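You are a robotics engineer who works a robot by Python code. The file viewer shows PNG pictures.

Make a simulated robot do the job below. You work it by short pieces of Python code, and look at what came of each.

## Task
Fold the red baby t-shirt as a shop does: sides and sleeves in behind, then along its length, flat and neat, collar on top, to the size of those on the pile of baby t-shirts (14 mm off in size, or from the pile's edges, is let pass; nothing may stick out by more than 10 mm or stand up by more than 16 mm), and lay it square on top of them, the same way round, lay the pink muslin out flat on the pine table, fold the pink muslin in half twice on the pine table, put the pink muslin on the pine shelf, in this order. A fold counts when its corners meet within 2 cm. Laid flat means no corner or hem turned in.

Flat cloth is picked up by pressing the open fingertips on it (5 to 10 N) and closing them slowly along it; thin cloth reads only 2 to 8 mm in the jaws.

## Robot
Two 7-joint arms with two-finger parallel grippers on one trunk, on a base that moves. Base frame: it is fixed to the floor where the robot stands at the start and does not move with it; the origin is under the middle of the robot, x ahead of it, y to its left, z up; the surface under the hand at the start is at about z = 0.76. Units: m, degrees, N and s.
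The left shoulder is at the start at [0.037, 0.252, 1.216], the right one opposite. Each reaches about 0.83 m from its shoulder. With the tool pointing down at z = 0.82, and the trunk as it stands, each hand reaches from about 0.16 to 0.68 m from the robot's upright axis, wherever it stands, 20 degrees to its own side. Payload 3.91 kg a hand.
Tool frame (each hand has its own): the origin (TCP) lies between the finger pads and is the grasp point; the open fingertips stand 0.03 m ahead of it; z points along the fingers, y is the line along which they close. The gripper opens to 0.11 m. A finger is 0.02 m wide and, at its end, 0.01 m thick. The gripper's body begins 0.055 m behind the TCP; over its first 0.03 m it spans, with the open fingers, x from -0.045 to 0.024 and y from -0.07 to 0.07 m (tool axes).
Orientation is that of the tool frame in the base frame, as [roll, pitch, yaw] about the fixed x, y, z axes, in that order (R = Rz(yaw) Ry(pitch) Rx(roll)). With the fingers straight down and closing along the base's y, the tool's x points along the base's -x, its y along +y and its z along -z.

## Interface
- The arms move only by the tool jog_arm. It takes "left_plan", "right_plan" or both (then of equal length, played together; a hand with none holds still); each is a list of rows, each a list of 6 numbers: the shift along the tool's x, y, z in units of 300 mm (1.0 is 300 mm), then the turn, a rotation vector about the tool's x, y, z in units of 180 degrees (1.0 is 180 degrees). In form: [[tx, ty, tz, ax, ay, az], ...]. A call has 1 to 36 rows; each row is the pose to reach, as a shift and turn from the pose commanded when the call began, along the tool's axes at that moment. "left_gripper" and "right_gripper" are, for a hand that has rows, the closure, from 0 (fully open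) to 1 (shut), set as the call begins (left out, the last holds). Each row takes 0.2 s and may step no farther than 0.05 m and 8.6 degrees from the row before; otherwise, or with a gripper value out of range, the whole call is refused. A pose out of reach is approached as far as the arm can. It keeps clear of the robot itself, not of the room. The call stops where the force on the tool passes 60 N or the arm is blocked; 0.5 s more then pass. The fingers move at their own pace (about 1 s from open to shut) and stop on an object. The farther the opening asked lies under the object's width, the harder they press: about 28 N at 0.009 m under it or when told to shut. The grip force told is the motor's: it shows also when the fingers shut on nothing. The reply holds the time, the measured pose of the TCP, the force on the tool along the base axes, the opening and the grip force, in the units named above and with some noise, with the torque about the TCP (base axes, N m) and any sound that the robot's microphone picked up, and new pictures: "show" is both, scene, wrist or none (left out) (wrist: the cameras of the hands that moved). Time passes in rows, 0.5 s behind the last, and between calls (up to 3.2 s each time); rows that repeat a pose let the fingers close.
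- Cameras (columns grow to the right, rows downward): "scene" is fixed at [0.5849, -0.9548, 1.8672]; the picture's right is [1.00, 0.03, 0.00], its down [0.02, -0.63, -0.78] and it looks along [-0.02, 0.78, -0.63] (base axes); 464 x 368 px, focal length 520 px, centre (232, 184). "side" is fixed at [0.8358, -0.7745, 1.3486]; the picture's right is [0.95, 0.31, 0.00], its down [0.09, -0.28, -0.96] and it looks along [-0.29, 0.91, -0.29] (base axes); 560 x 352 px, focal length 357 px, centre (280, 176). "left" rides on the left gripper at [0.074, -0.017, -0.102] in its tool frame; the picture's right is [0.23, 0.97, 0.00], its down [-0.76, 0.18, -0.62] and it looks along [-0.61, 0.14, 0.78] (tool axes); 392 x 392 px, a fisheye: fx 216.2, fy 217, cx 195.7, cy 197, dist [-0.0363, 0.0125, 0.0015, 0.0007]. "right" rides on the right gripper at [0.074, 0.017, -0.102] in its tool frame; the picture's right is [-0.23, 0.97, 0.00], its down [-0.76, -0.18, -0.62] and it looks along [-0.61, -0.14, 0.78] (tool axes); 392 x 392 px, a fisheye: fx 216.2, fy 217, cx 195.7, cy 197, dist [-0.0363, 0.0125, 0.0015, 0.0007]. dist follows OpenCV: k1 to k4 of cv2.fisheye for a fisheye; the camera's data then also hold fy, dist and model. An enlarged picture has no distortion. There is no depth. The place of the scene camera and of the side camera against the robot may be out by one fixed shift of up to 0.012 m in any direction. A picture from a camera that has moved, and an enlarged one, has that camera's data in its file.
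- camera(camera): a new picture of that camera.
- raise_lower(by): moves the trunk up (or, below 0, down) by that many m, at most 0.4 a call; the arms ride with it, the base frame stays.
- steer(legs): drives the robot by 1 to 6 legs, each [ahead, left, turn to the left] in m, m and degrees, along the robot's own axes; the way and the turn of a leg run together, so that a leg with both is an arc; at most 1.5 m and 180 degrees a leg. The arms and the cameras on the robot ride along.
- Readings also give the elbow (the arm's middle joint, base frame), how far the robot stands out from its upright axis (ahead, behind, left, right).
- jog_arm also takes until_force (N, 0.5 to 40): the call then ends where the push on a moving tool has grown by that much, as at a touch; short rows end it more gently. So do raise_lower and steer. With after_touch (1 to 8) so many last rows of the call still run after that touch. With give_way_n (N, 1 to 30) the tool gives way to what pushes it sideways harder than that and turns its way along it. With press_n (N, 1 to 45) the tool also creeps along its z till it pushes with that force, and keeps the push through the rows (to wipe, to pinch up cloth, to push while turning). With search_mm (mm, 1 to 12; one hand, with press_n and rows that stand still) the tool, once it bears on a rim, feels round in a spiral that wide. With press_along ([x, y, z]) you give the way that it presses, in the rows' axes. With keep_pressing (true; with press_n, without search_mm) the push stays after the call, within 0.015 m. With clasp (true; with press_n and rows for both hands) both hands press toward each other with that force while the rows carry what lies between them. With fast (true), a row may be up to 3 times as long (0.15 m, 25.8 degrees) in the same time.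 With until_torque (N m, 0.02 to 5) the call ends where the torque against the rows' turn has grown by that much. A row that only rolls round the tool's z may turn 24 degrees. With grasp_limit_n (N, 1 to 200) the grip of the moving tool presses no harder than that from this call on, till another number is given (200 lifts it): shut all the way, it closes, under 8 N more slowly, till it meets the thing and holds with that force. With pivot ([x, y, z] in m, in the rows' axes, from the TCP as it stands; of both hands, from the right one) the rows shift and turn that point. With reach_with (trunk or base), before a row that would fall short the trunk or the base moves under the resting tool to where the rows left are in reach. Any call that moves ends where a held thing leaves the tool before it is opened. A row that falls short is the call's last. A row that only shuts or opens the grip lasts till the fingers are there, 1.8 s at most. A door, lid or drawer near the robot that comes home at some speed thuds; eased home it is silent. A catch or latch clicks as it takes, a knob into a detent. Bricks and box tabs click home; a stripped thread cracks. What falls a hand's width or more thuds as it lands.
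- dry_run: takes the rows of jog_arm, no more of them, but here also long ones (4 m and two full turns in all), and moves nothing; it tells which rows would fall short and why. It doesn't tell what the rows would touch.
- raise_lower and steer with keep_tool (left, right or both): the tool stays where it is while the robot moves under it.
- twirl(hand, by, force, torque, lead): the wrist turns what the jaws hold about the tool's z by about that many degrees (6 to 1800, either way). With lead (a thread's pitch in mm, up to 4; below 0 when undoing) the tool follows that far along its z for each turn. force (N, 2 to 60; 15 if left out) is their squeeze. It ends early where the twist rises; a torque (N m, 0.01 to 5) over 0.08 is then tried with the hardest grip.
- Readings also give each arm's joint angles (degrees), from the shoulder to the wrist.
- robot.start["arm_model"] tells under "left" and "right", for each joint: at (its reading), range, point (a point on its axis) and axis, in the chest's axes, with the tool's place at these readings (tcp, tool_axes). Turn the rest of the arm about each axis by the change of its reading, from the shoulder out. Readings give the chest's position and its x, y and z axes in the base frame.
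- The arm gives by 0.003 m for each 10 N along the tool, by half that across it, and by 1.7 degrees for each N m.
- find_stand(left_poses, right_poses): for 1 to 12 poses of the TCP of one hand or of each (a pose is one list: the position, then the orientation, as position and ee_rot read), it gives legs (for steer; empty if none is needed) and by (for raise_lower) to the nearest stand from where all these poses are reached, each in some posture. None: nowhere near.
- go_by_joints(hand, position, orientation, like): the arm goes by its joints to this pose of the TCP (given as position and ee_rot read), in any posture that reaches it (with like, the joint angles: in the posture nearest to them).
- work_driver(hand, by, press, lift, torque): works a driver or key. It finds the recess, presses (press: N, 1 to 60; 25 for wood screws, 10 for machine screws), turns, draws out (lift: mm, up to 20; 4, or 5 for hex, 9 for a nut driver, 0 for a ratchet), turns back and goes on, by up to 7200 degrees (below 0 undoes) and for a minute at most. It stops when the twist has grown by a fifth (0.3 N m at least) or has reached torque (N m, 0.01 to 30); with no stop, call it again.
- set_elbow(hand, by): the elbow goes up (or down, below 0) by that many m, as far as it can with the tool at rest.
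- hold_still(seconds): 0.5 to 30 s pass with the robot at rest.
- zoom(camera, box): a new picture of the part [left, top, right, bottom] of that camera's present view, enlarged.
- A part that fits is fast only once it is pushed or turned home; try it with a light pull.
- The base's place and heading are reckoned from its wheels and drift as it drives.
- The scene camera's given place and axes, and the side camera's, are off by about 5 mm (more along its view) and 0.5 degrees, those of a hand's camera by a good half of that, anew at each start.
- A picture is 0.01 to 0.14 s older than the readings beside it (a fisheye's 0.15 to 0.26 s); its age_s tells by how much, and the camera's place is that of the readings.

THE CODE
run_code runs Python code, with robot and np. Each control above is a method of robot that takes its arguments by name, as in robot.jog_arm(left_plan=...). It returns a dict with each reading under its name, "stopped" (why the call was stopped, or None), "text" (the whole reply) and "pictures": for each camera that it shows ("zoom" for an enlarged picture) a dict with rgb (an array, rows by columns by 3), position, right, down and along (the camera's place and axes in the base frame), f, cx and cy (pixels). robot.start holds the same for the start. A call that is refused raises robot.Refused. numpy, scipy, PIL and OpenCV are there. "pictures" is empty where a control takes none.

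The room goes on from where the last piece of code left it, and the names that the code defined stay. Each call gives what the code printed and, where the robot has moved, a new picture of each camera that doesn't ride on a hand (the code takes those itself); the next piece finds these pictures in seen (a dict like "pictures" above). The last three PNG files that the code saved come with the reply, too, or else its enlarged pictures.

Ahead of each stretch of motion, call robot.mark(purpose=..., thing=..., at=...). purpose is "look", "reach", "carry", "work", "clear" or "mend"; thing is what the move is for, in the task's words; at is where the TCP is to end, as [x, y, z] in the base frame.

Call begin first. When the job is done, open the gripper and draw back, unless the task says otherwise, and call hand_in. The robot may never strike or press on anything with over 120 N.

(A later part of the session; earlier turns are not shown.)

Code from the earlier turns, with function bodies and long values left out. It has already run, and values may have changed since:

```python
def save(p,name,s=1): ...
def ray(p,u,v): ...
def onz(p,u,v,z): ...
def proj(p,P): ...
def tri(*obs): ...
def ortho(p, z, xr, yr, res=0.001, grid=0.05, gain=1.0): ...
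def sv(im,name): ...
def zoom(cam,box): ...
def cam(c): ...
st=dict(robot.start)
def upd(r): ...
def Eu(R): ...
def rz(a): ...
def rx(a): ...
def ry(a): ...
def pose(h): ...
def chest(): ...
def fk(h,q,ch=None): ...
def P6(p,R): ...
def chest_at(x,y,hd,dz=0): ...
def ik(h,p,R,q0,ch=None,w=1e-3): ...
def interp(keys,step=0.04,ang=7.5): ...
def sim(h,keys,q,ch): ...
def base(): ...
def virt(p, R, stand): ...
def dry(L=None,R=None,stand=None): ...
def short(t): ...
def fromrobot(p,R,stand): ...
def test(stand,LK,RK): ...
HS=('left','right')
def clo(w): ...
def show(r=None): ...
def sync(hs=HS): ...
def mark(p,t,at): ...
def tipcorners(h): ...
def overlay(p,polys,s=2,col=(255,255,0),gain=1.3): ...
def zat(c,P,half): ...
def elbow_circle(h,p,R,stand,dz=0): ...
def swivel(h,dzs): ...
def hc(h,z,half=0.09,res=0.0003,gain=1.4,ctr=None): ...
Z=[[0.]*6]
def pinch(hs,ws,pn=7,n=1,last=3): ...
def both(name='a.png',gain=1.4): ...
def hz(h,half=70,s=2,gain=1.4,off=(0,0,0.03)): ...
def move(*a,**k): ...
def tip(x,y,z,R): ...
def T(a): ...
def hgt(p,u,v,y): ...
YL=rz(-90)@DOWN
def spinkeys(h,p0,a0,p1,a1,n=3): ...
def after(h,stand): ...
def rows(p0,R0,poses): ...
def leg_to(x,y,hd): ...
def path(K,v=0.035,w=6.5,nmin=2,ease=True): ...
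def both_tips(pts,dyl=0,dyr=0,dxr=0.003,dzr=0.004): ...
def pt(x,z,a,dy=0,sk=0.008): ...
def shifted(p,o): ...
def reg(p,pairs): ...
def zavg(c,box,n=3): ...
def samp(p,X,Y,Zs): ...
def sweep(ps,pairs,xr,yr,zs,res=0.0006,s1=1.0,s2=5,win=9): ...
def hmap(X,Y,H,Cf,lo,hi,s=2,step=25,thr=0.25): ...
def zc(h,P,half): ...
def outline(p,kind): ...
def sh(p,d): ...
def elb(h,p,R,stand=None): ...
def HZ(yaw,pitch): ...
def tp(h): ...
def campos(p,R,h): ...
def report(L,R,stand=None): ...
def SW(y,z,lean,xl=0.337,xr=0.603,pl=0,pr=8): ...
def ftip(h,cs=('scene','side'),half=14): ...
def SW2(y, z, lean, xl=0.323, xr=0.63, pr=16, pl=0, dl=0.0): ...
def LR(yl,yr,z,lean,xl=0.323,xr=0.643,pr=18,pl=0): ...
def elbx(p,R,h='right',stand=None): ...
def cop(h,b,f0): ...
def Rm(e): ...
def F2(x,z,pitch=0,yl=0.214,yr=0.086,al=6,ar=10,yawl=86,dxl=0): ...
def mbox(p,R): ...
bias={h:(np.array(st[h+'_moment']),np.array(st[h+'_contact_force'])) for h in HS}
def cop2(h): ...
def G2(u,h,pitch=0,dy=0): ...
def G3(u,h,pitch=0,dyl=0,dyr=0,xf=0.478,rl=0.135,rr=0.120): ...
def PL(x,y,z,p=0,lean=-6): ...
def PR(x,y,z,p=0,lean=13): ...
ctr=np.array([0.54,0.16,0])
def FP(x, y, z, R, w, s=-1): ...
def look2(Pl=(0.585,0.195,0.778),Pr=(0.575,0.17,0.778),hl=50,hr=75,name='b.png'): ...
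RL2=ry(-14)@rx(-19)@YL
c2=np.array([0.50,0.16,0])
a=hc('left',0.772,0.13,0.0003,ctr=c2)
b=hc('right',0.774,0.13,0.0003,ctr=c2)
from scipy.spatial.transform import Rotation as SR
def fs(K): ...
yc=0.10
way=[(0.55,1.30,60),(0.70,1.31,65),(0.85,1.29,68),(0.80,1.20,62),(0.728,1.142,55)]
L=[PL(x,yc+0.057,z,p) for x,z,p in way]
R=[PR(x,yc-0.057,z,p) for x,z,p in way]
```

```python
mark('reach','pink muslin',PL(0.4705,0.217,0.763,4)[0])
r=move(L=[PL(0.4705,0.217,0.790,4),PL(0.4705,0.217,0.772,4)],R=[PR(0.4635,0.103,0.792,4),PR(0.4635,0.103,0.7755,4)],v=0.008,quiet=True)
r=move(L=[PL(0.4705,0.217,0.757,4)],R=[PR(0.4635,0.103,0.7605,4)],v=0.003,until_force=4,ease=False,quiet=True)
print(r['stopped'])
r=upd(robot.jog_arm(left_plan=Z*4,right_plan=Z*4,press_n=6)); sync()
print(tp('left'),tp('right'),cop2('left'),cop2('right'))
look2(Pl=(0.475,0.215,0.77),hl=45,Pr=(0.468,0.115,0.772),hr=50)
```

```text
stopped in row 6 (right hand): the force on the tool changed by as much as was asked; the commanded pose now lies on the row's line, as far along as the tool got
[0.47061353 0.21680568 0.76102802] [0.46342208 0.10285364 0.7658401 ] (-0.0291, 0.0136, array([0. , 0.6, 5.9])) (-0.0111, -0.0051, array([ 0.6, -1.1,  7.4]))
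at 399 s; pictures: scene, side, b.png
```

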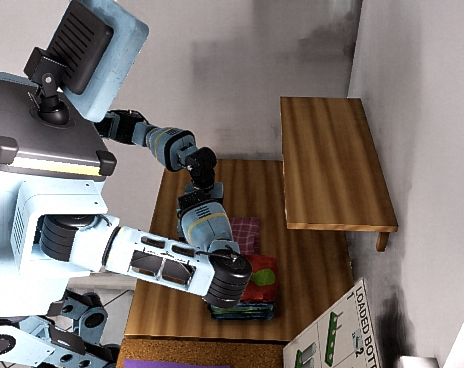

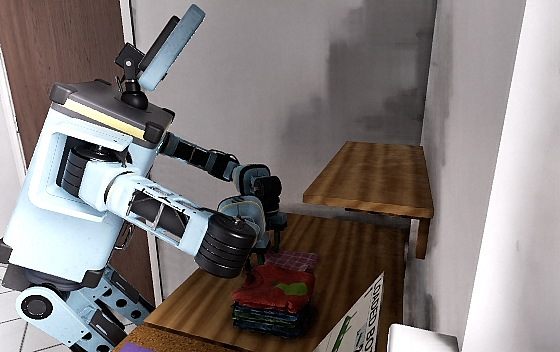

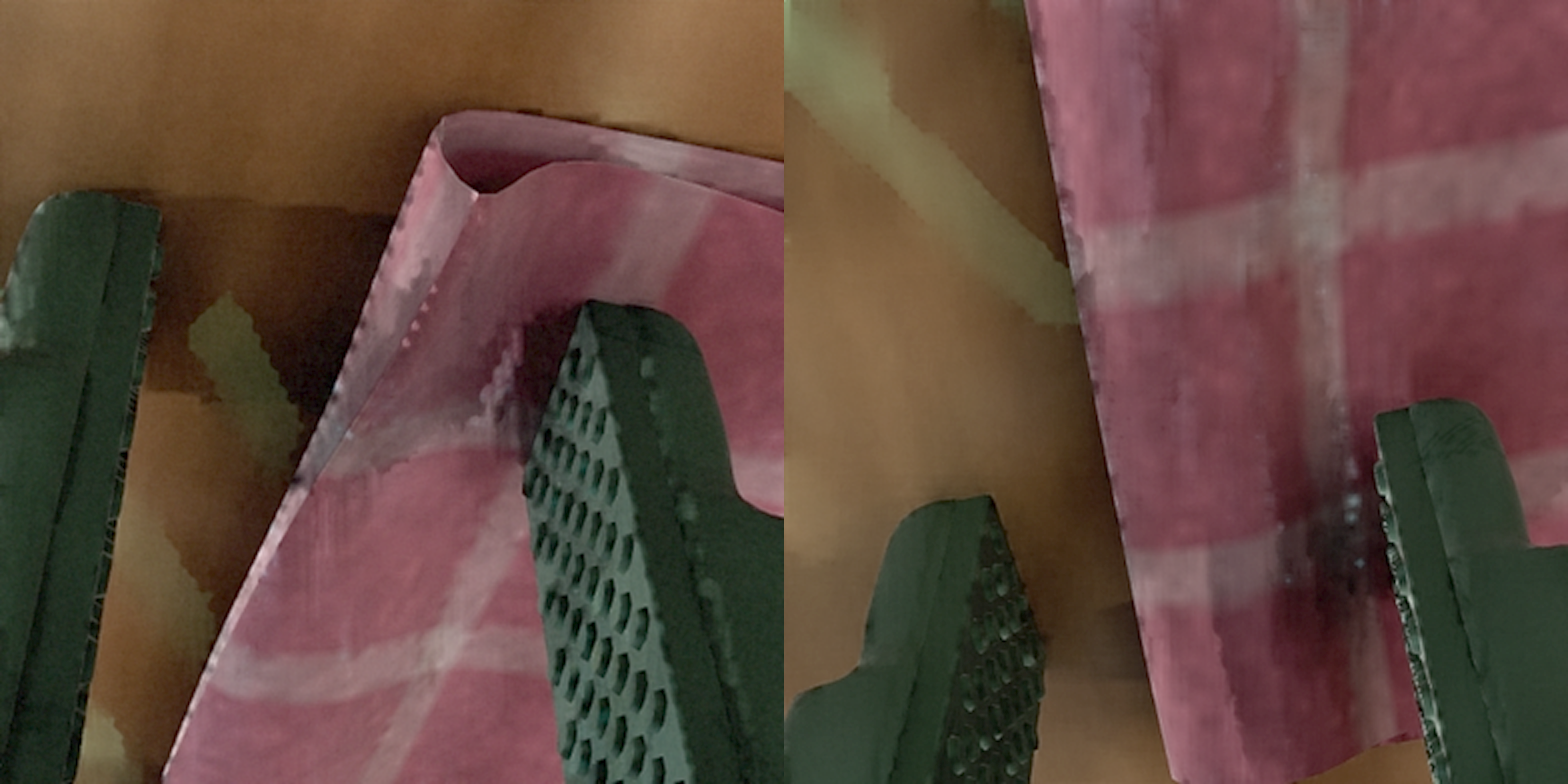

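```python
def bstep(w,dx,dp={'left':0,'right':0},n=2,pn=7):
    a={}
    for h in HS:
        p,R_=pose(h); t=tp(h); R2=ry(dp[h])@R_
        K=[tip(t[0]+dx*s,t[1],t[2],R2) for s in np.linspace(0,1,n+1)[1:]]
        a[h+'_plan']=rows(p,R_,K); a[h+'_gripper']=clo(w)
    r=upd(robot.jog_arm(press_n=pn,**a)); sync()
    print(w,[(tp(h).round(4),cop2(h),st[h+'_gripper_width'],st[h+'_grip_force']) for h in HS],r['stopped'])
mark('reach','pink muslin',PL(0.487,0.217,0.762,3)[0])
bstep(0.028,0.004,{'left':1.6,'right':0.6})
bstep(0.020,0.004)
look2(Pl=(0.478,0.215,0.77),hl=45,Pr=(0.471,0.115,0.772),hr=50)
```

```text
0.028 [(array([0.4744, 0.2164, 0.7603]), (0.0162, 0.0104, array([-1.5,  0.4,  5.4])), 0.0283, 0.1), (array([0.4674, 0.1033, 0.7658]), (0.016, -0.0078, array([-1.9, -0.8,  7. ])), 0.0273, 0.1)] None
0.02 [(array([0.4784, 0.2161, 0.7606]), (0.0096, 0.0083, array([-1.8,  0.2,  6.7])), 0.0199, 0.2), (array([0.4706, 0.1039, 0.766 ]), (0.0069, -0.0053, array([-1.7, -0.7,  6.8])), 0.0203, 0.1)] None
at 400 s; pictures: scene, side, b.png
```

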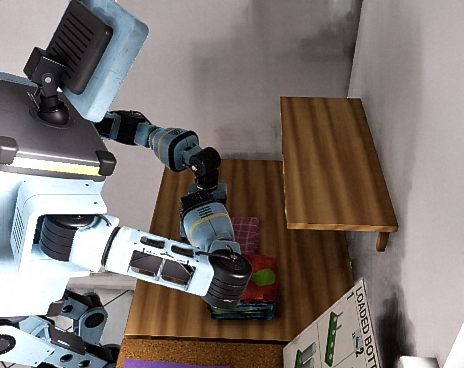

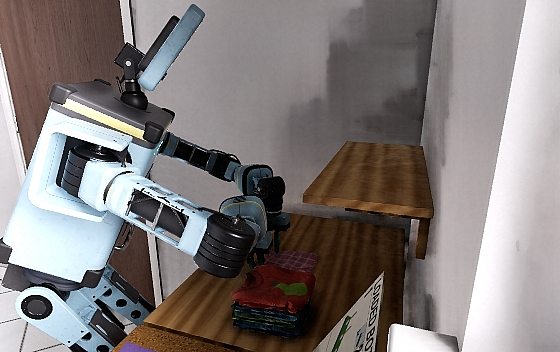

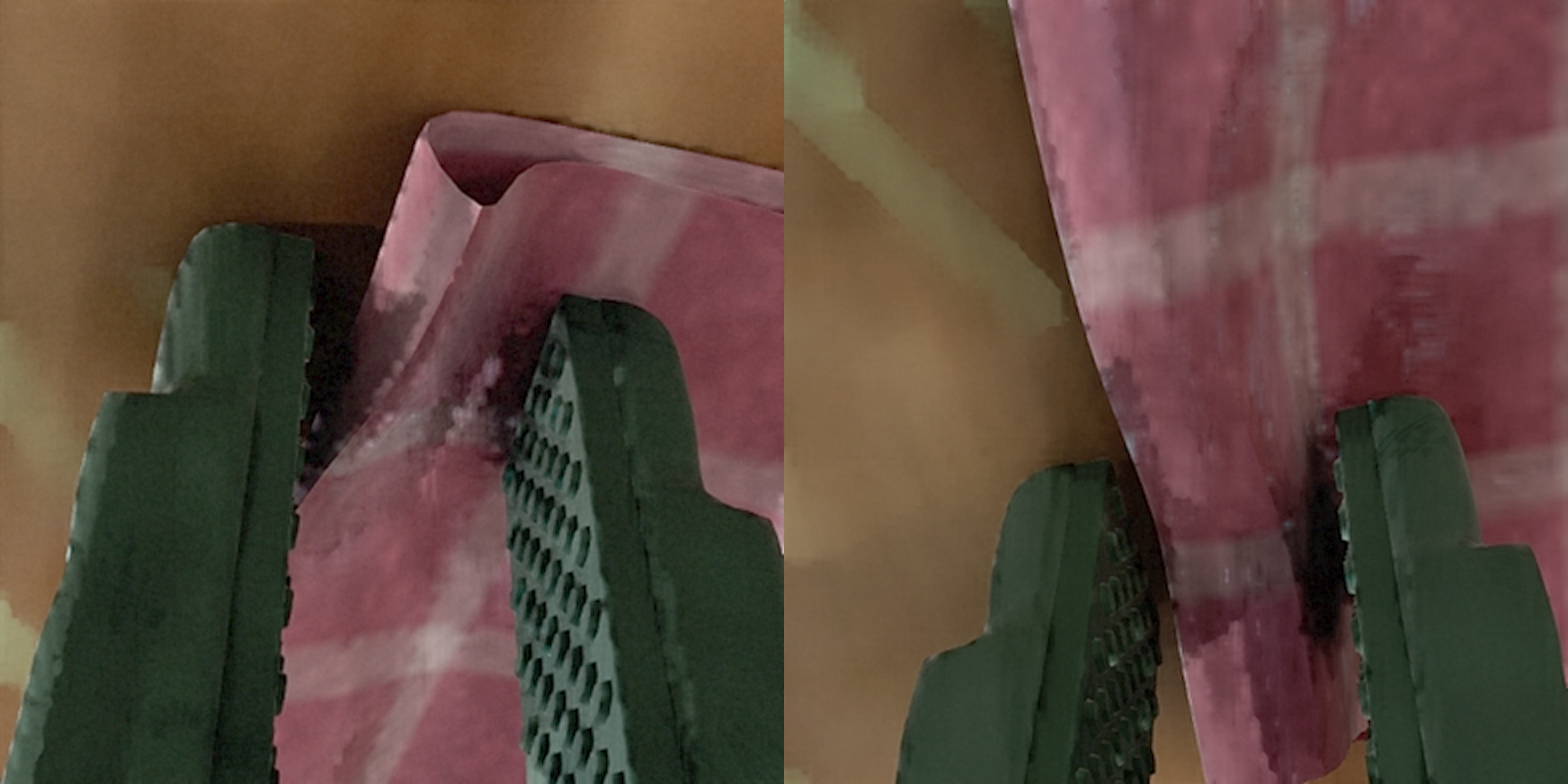

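```python
bstep(0.012,0.004,{'left':-1.0,'right':-1.0})
bstep(0.0,0.004,{'left':-1.0,'right':-1.0},n=3)
look2(Pl=(0.485,0.215,0.775),hl=45,Pr=(0.478,0.125,0.776),hr=60)
a=hc('left',0.770,0.13,0.0003,ctr=ctr); b=hc('right',0.770,0.13,0.0003,ctr=ctr)
sv(np.hstack([a,b]),'a.png')
```

```text
0.012 [(array([0.4826, 0.2157, 0.7607]), (0.0296, 0.0106, array([-0.4,  0.1,  2.3])), 0.0115, 1.3), (array([0.4746, 0.1038, 0.7665]), (0.0233, -0.0132, array([-0.4, -0.5,  2.4])), 0.0101, 22.6)] stopped in row 2 (right hand): the held thing left the tool; the commanded pose is now the measured one
0.0 [(array([0.486 , 0.2155, 0.7608]), (0.0064, 0.01, array([-2. ,  0.1,  6.9])), 0.0046, 9.8), (array([0.4773, 0.1044, 0.7661]), (0.0001, -0.0079, array([-1.2, -0.5,  4.9])), 0.0105, 22.8)] None
at 402 s; pictures: scene, side, b.png, a.png
```

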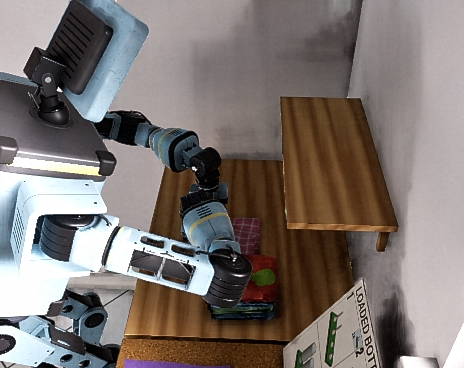

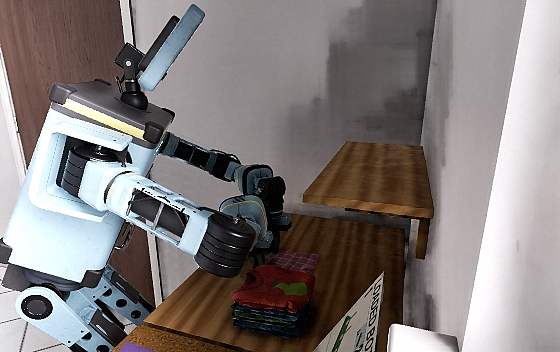

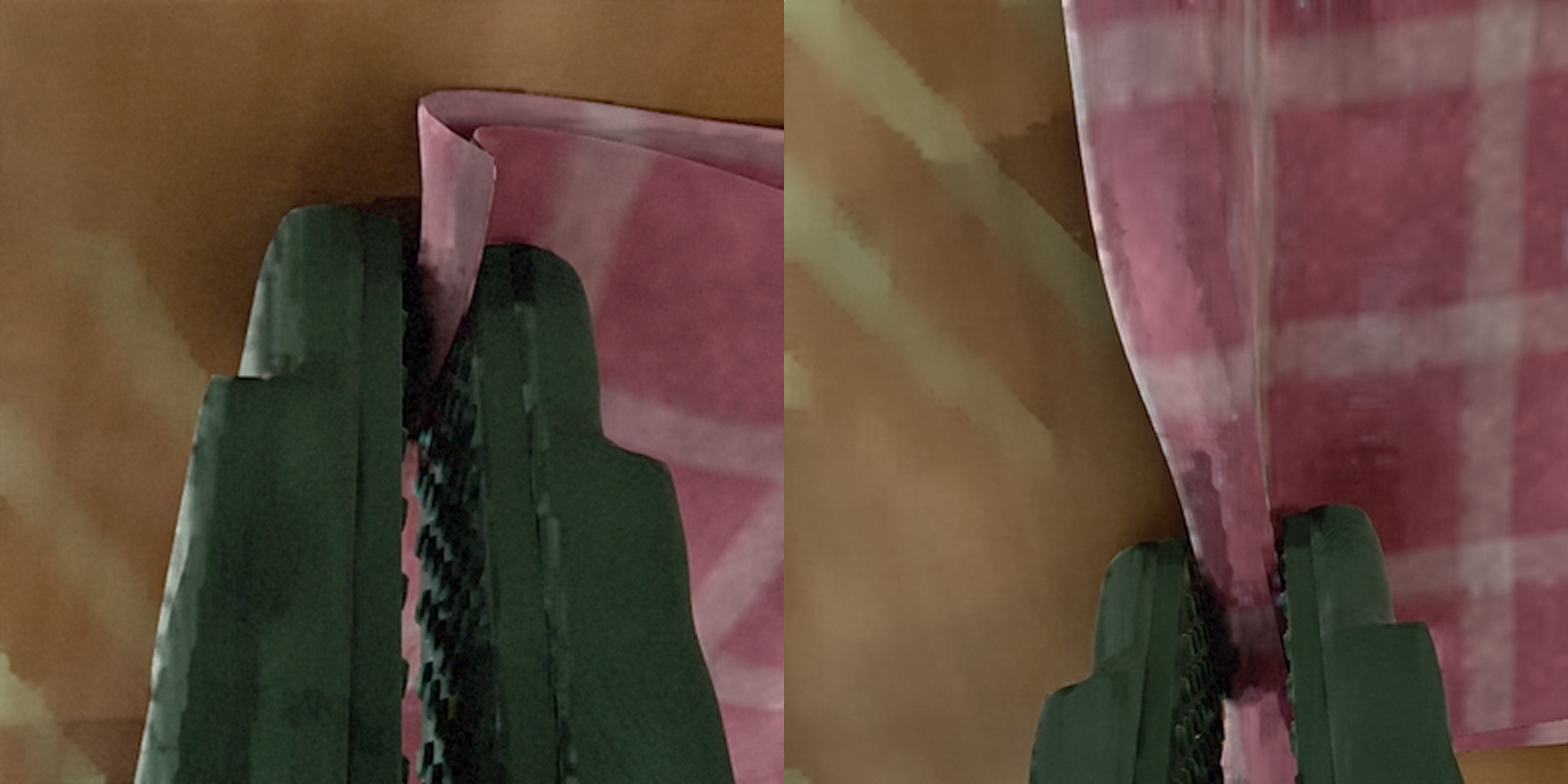

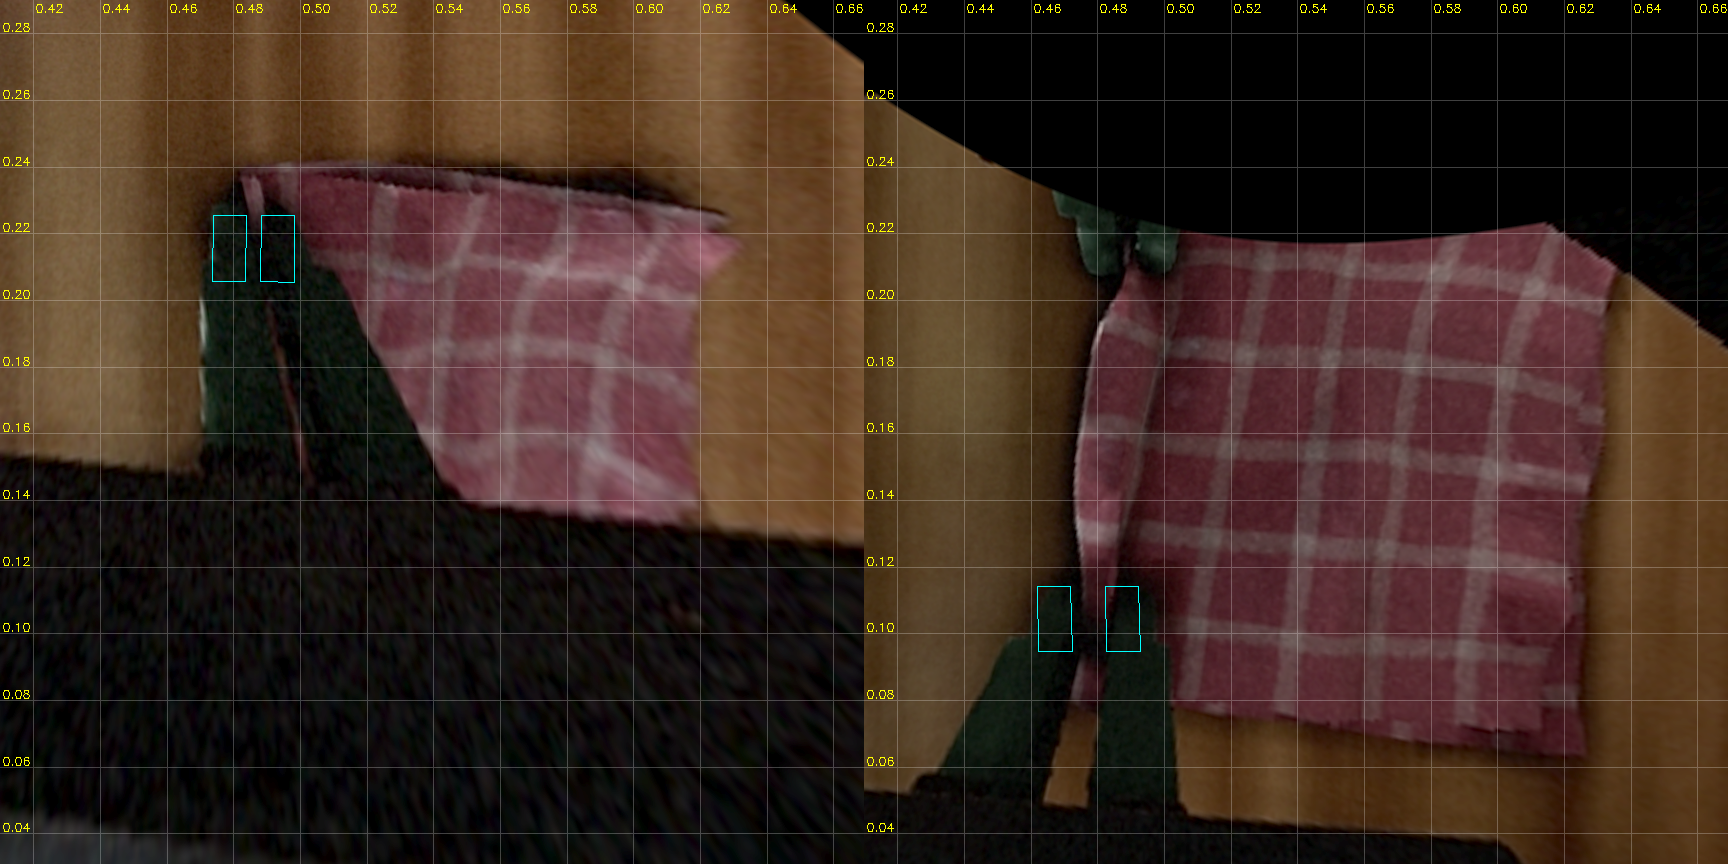

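```python
tl,tr=tp('left'),tp('right')
mark('carry','pink muslin',PL(tl[0]+0.008,tl[1],0.805,15)[0])
r=move(L=[PL(tl[0],tl[1],0.775,6),PL(tl[0]+0.008,tl[1],0.805,15)],R=[PR(tr[0],tr[1],0.779,7),PR(tr[0]+0.009,tr[1]-0.0005,0.808,15)],v=0.01)
look2(Pl=(0.495,0.215,0.80),hl=55,Pr=(0.49,0.125,0.80),hr=70)
sv(overlay(zavg('side',[240,230,325,283]),[],2),'c.png')
```

```text
left [0.4876, 0.2192, 0.8311] [164.9, 5.8, 88.5] F [-0.3, 0.5, -0.2] w 0.0042 g 8.6 elb [0.202, 0.435, 0.9839] q [87.3, 18.4, -74.4, 97.1, -123.4, 83.2, 133.7]
right [0.481, 0.0971, 0.8342] [164.7, -12.5, 93.4] F [-0.8, -0.4, 0.2] w 0.0101 g 21.8 elb [0.5472, -0.2301, 1.0491] q [99.7, 35.2, -95.0, 122.4, -129.1, 80.6, 27.7]
t 404.4 base [0.0499, -0.0178, 28.7] chest [0.0899, 0.0003, 1.1455] out [0.55, 0.29, 0.4, 0.48] stopped None
left joints allow a turn about the tool's z of: [320.0, -70.0]
right joints allow a turn about the tool's z of: [190.0, -230.0]
stops so far: 1
at 404 s; pictures: scene, side, b.png, c.png
```

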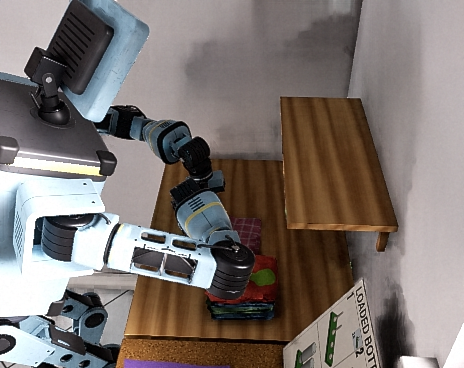

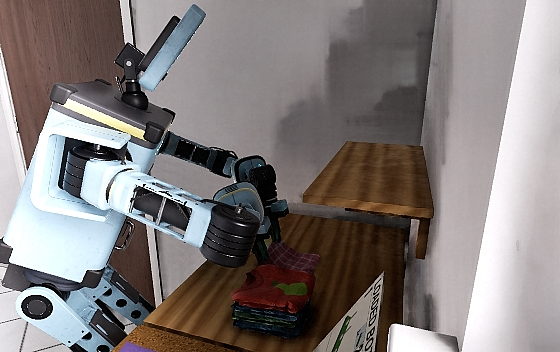

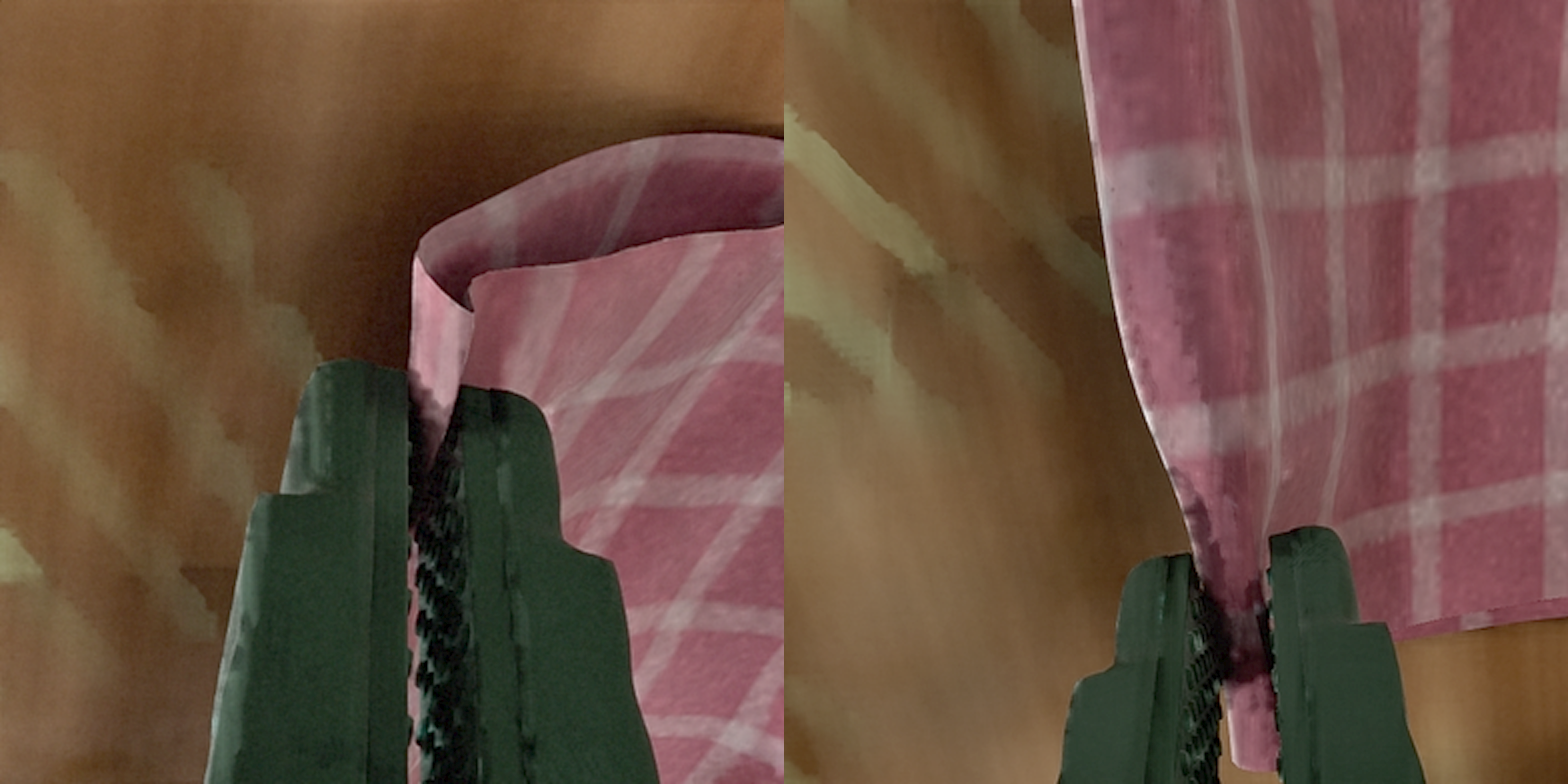

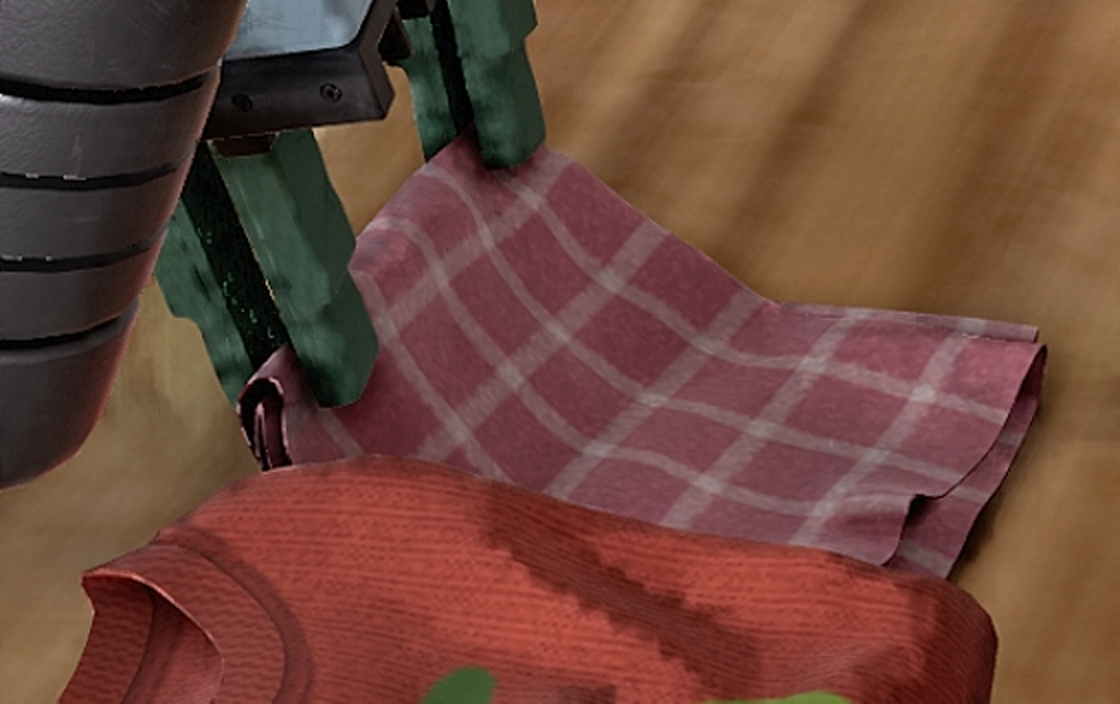

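```python
dv=(tp('left')-tp('right'))/2; print(dv)
def pair(c,p,yaw=0):
    c=np.array(c,float); d=rz(yaw)@dv
    return tip(*(c+d),rz(yaw)@ry(-p)@rx(-6)@YL),tip(*(c-d),rz(yaw)@ry(-p)@rx(13)@YL)
K=[pair((0.515,0.16,0.87),28),pair((0.545,0.16,0.95),42,1),pair((0.555,0.15,1.07),52,3),pair((0.56,0.12,1.19),58,4.5)]
L=[k[0] for k in K]; R=[k[1] for k in K]
report(L,R); print([elbx(*k) for k in R])
```

```text
[ 0.00340251  0.05612395 -0.00183255]
tips 0.113 cams 0.165 wrists 0.185 L (0.436, 0.471) R 0.334 camL [0.44 0.32 0.97] camR [0.45 0.16 1.02] wR [0.41 0.05 1.06]
tips 0.113 cams 0.166 wrists 0.185 L (0.415, 0.479) R 0.319 camL [0.45 0.31 1.03] camR [0.45 0.15 1.08] wR [0.4  0.05 1.11]
tips 0.113 cams 0.166 wrists 0.185 L (0.401, 0.475) R 0.305 camL [0.44 0.3  1.13] camR [0.44 0.14 1.18] wR [0.39 0.04 1.2 ]
tips 0.113 cams 0.166 wrists 0.185 L (0.423, 0.446) R 0.315 camL [0.43 0.27 1.24] camR [0.44 0.11 1.29] wR [0.38 0.   1.31]
every row is in reach
[array([ 0.556, -0.216,  1.093]), array([ 0.559, -0.213,  1.122]), array([ 0.557, -0.222,  1.176]), array([ 0.541, -0.256,  1.235])]
at 404 s; pictures: scene, side
```

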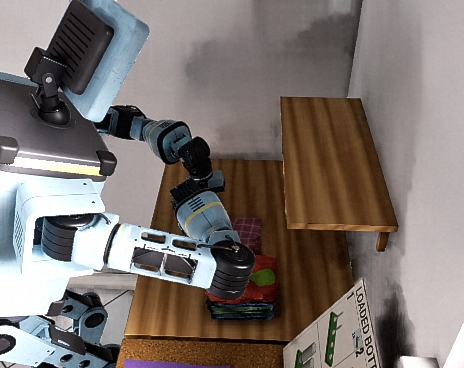

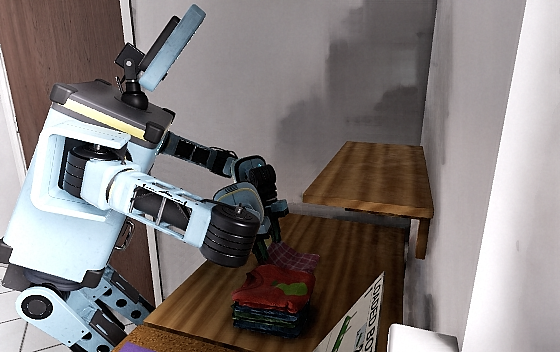

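```python
mark('carry','pink muslin',L[1][0])
r=move(L=L[:2],R=R[:2],v=0.018,w=4)
sv(overlay(zavg('side',[230,185,340,285]),[],2),'c.png'); both('a.png')
```

```text
left [0.5266, 0.2187, 0.9698] [137.6, 4.6, 86.9] F [-0.7, 0.7, -0.7] w 0.0042 g 9.0 elb [0.2018, 0.4561, 1.0181] q [92.8, 21.5, -67.8, 110.6, -136.8, 78.0, 140.3]
right [0.5226, 0.0967, 0.9736] [137.4, -9.6, 99.5] F [-1.2, 0.4, 0.2] w 0.0032 g 13.4 elb [0.5589, -0.211, 1.1291] q [115.6, 33.1, -94.1, 131.3, -135.7, 99.3, 28.4]
t 407.0 base [0.0499, -0.0178, 28.7] chest [0.0897, 0.0004, 1.1458] out [0.56, 0.29, 0.42, 0.47] stopped None
left joints allow a turn about the tool's z of: [360.0, -70.0]
right joints allow a turn about the tool's z of: [160.0, -240.0]
stops so far: 1
at 409 s; pictures: scene, side, c.png, a.png
```

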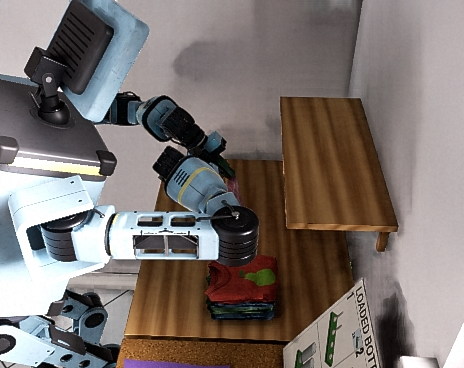

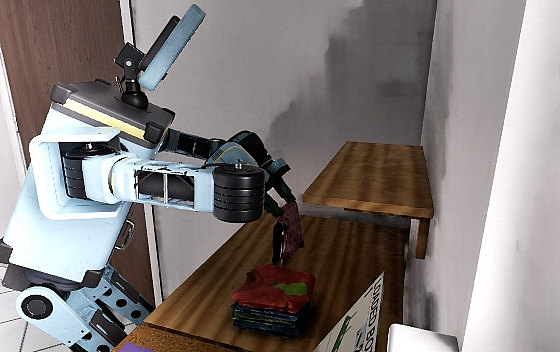

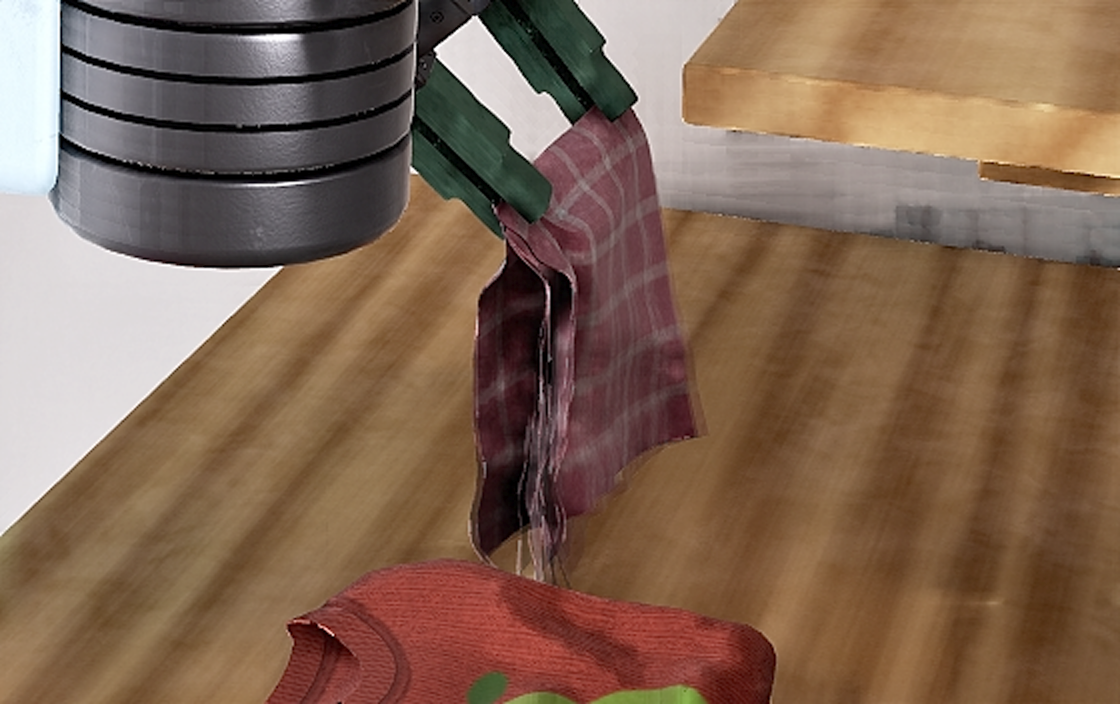

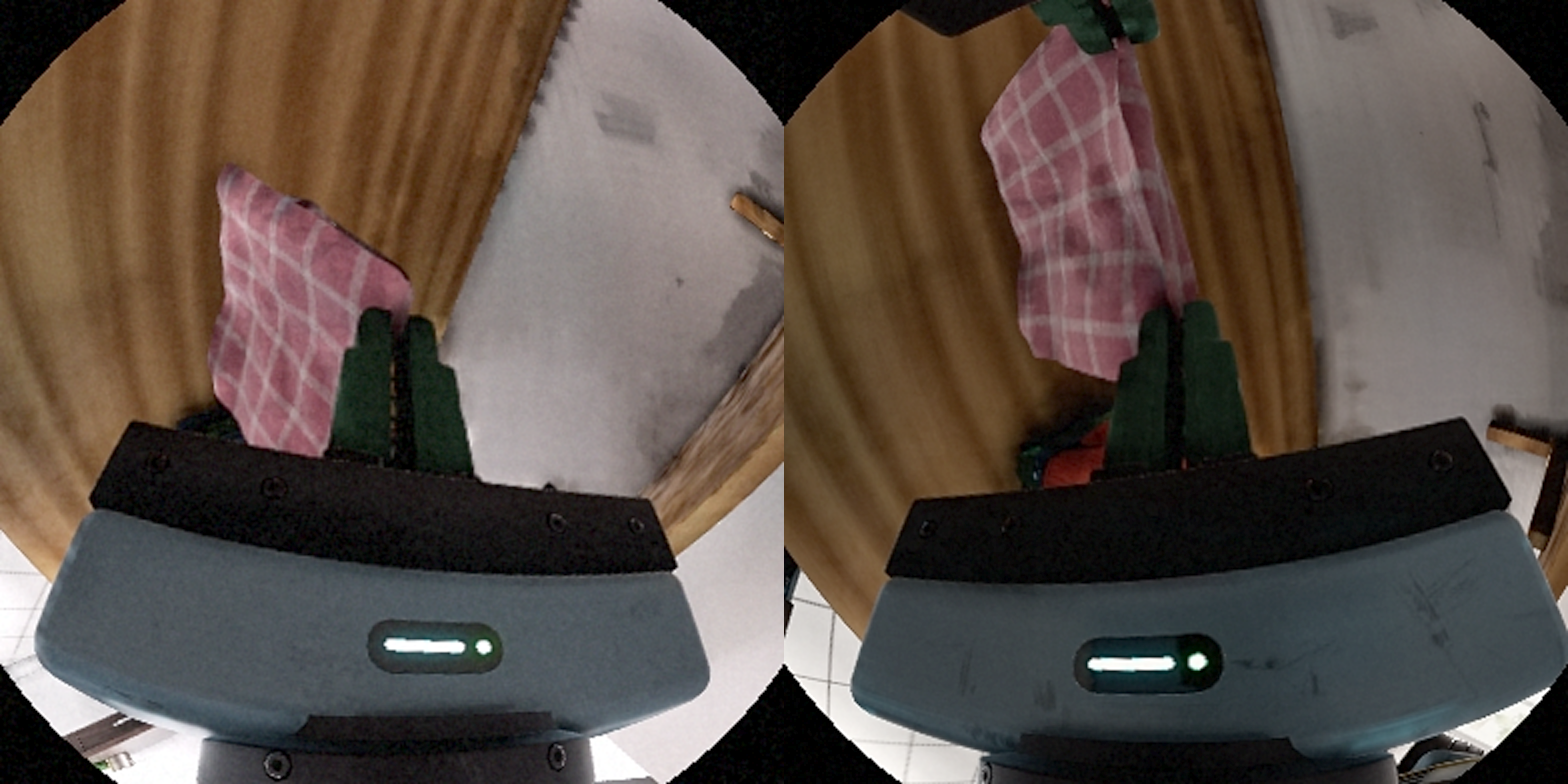

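```python
sv(overlay(zavg('side',[262,200,312,232],2),[],2,gain=1.7),'a.png'); sv(overlay(zavg('side',[245,215,325,268],1),[],2,gain=1.7),'b.png'); look2(Pl=tp('left')+[0,0,-0.03],hl=70,Pr=tp('right')+[0,0.02,-0.03],hr=70,name='c.png')
```

```text
at 409 s; pictures: a.png, b.png, c.png
```

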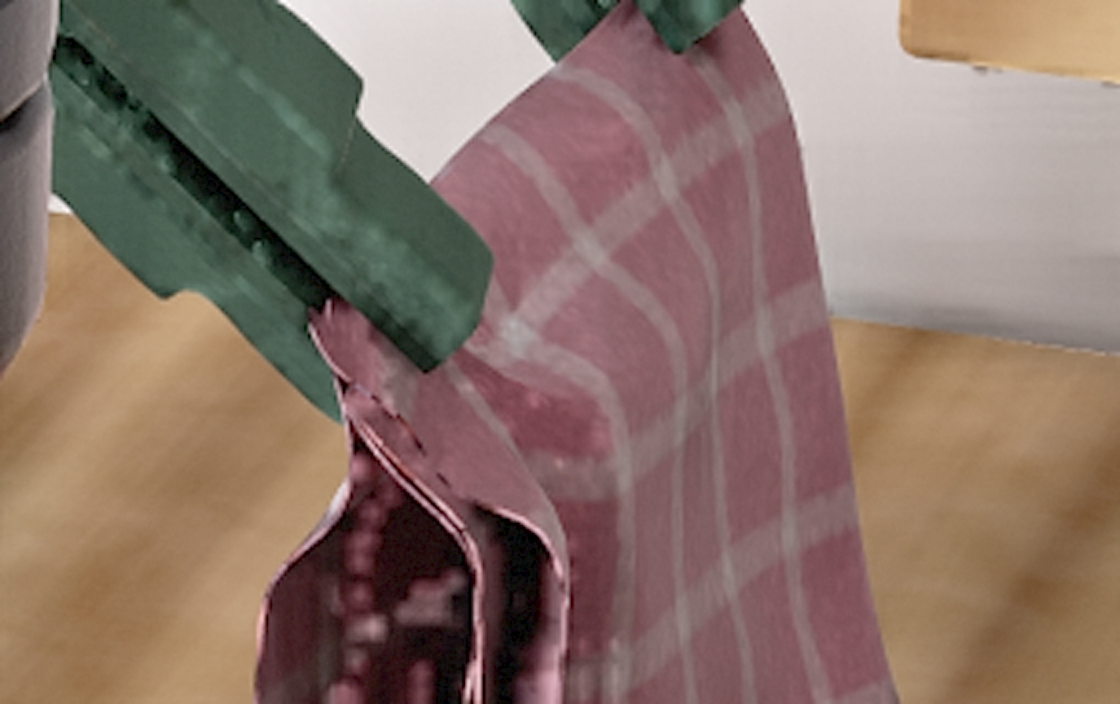

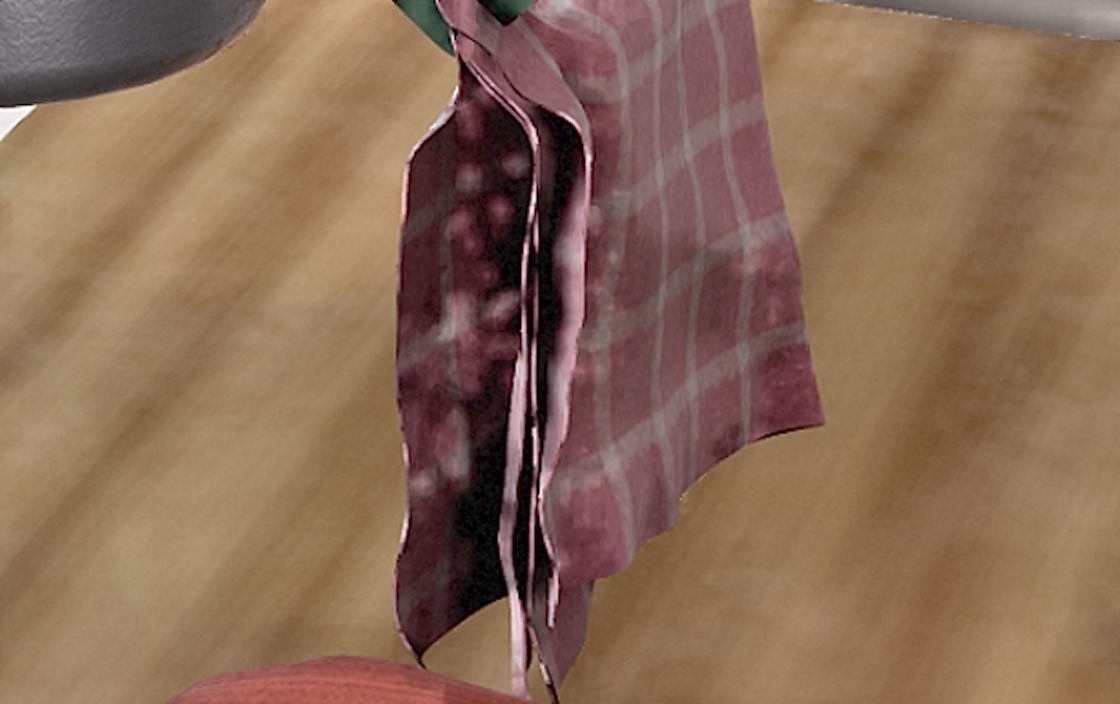

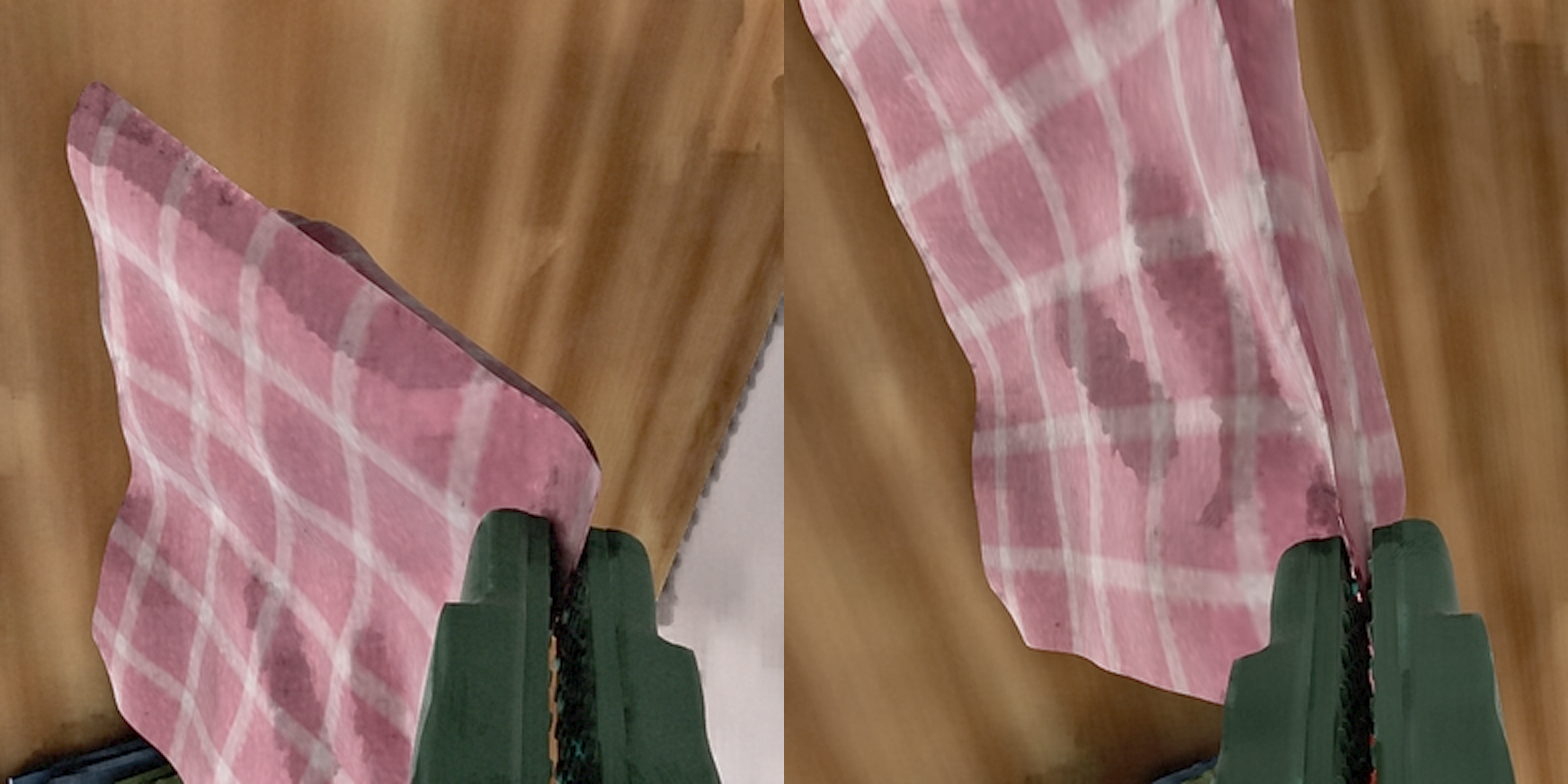

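```python
mark('carry','pink muslin',L[3][0]+[0,0,0.11])
r=move(L=L[2:],R=R[2:],v=0.025,w=4)
if r and not r['stopped']:
    r=upd(robot.raise_lower(by=0.11)); sync(); show(r)
print(tp('left'),tp('right'))
```

```text
left [0.5348, 0.1775, 1.2039] [122.0, 3.1, 89.4] F [-1.0, 0.7, -1.1] w 0.0042 g 8.7 elb [0.2611, 0.42, 1.14] q [114.5, 10.6, -57.0, 108.1, -133.4, 90.7, 146.1]
right [0.5364, 0.0553, 1.2067] [121.3, -6.9, 105.9] F [-1.3, 0.5, 0.6] w 0.0032 g 13.9 elb [0.5241, -0.274, 1.2731] q [146.3, 40.8, -84.2, 132.4, -115.4, 101.6, 11.7]
t 412.2 base [0.0499, -0.0178, 28.7] chest [0.0899, 0.0005, 1.1453] out [0.55, 0.29, 0.36, 0.51] stopped None
left joints allow a turn about the tool's z of: [350.0, -50.0]
right joints allow a turn about the tool's z of: [160.0, -190.0]
stops so far: 1
left [0.5372, 0.1784, 1.3115] [122.3, 3.0, 89.4] F [-1.5, 0.8, -0.7] w 0.0042 g 8.8 elb [0.2231, 0.3711, 1.2199] q [88.6, 6.0, -50.1, 97.7, -140.1, 88.1, 133.0]
right [0.5395, 0.0563, 1.3145] [121.3, -6.7, 105.7] F [-0.9, 0.0, 0.7] w 0.0032 g 13.1 elb [0.498, -0.275, 1.331] q [111.9, 38.3, -74.6, 123.7, -127.9, 103.6, 0.3]
t 414.2 base [0.0499, -0.0177, 28.7] chest [0.0392, -0.0271, 1.2595] out [0.55, 0.28, 0.33, 0.51] stopped None
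stops so far: 1
[0.56254768 0.17729553 1.2954914 ] [0.56368536 0.06498705 1.29902087]
at 414 s; pictures: scene, side
```

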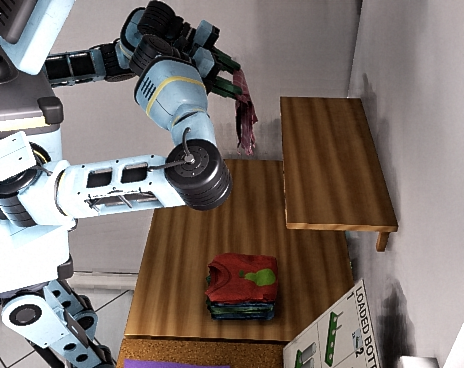

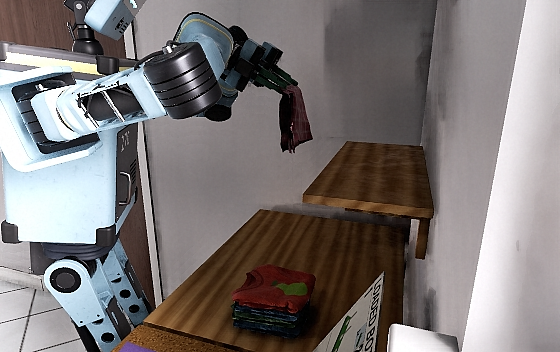

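```python
yc=0.11
way=[(0.563,0.121,1.297,58),(0.72,0.115,1.31,63),(0.865,yc,1.30,68),(0.81,yc,1.20,62),(0.728,yc,1.142,55)]
K=[pair((x,y,z),p,4.5) for x,y,z,p in way]; L=[k[0] for k in K]; R=[k[1] for k in K]
for stand in [(0.075,0.04,6),(0.10,0.07,6),(0.11,0.08,9)]:
    print(stand,np.hypot(0.32-stand[0],-0.16-stand[1]).round(3)); report(L,R,stand)
ps=zavg('side',[250,70,340,165],1); pc=zavg('scene',[215,55,300,165],1)
sv(overlay(ps,[],2,gain=1.6),'a.png'); sv(overlay(pc,[],2,gain=1.6),'b.png')
```

```text
(0.075, 0.04, 6) 0.316
tips 0.113 cams 0.166 wrists 0.185 L (0.368, 0.483) R 0.386 camL [0.44 0.27 1.35] camR [0.44 0.11 1.39] wR [0.39 0.   1.41]
tips 0.113 cams 0.166 wrists 0.185 L (0.502, 0.426) R 0.5 camL [0.59 0.26 1.35] camR [0.59 0.1  1.4 ] wR [ 0.53 -0.01  1.41]
tips 0.113 cams 0.166 wrists 0.185 L (0.626, 0.3) R 0.614 camL [0.73 0.26 1.33] camR [0.73 0.09 1.38] wR [ 0.67 -0.01  1.38]
tips 0.113 cams 0.166 wrists 0.185 L (0.571, 0.373) R 0.561 camL [0.68 0.26 1.24] camR [0.68 0.1  1.29] wR [ 0.63 -0.01  1.3 ]
tips 0.113 cams 0.166 wrists 0.185 L (0.503, 0.423) R 0.496 camL [0.6  0.26 1.2 ] camR [0.61 0.1  1.25] wR [ 0.56 -0.01  1.27]
every row is in reach
(0.1, 0.07, 6) 0.318
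tips 0.113 cams 0.166 wrists 0.185 L (0.357, 0.491) R 0.352 camL [0.44 0.27 1.35] camR [0.44 0.11 1.39] wR [0.39 0.   1.41]
tips 0.113 cams 0.166 wrists 0.185 L (0.487, 0.445) R 0.467 camL [0.59 0.26 1.35] camR [0.59 0.1  1.4 ] wR [ 0.53 -0.01  1.41]
tips 0.113 cams 0.166 wrists 0.185 L (0.609, 0.343) R 0.582 camL [0.73 0.26 1.33] camR [0.73 0.09 1.38] wR [ 0.67 -0.01  1.38]
tips 0.113 cams 0.166 wrists 0.185 L (0.554, 0.4) R 0.527 camL [0.68 0.26 1.24] camR [0.68 0.1  1.29] wR [ 0.63 -0.01  1.3 ]
tips 0.113 cams 0.166 wrists 0.185 L (0.486, 0.442) R 0.461 camL [0.6  0.26 1.2 ] camR [0.61 0.1  1.25] wR [ 0.56 -0.01  1.27]
every row is in reach
(0.11, 0.08, 9) 0.319
tips 0.113 cams 0.166 wrists 0.185 L (0.363, 0.491) R 0.329 camL [0.44 0.27 1.35] camR [0.44 0.11 1.39] wR [0.39 0.   1.41]
tips 0.113 cams 0.166 wrists 0.185 L (0.492, 0.445) R 0.442 camL [0.59 0.26 1.35] camR [0.59 0.1  1.4 ] wR [ 0.53 -0.01  1.41]
tips 0.113 cams 0.166 wrists 0.185 L (0.614, 0.34) R 0.556 camL [0.73 0.26 1.33] camR [0.73 0.09 1.38] wR [ 0.67 -0.01  1.38]
tips 0.113 cams 0.166 wrists 0.185 L (0.559, 0.399) R 0.501 camL [0.68 0.26 1.24] camR [0.68 0.1  1.29] wR [ 0.63 -0.01  1.3 ]
tips 0.113 cams 0.166 wrists 0.185 L (0.492, 0.443) R 0.435 camL [0.6  0.26 1.2 ] camR [0.61 0.1  1.25] wR [ 0.56 -0.01  1.27]
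every row is in reach
at 417 s; pictures: scene, side, a.png, b.png
```

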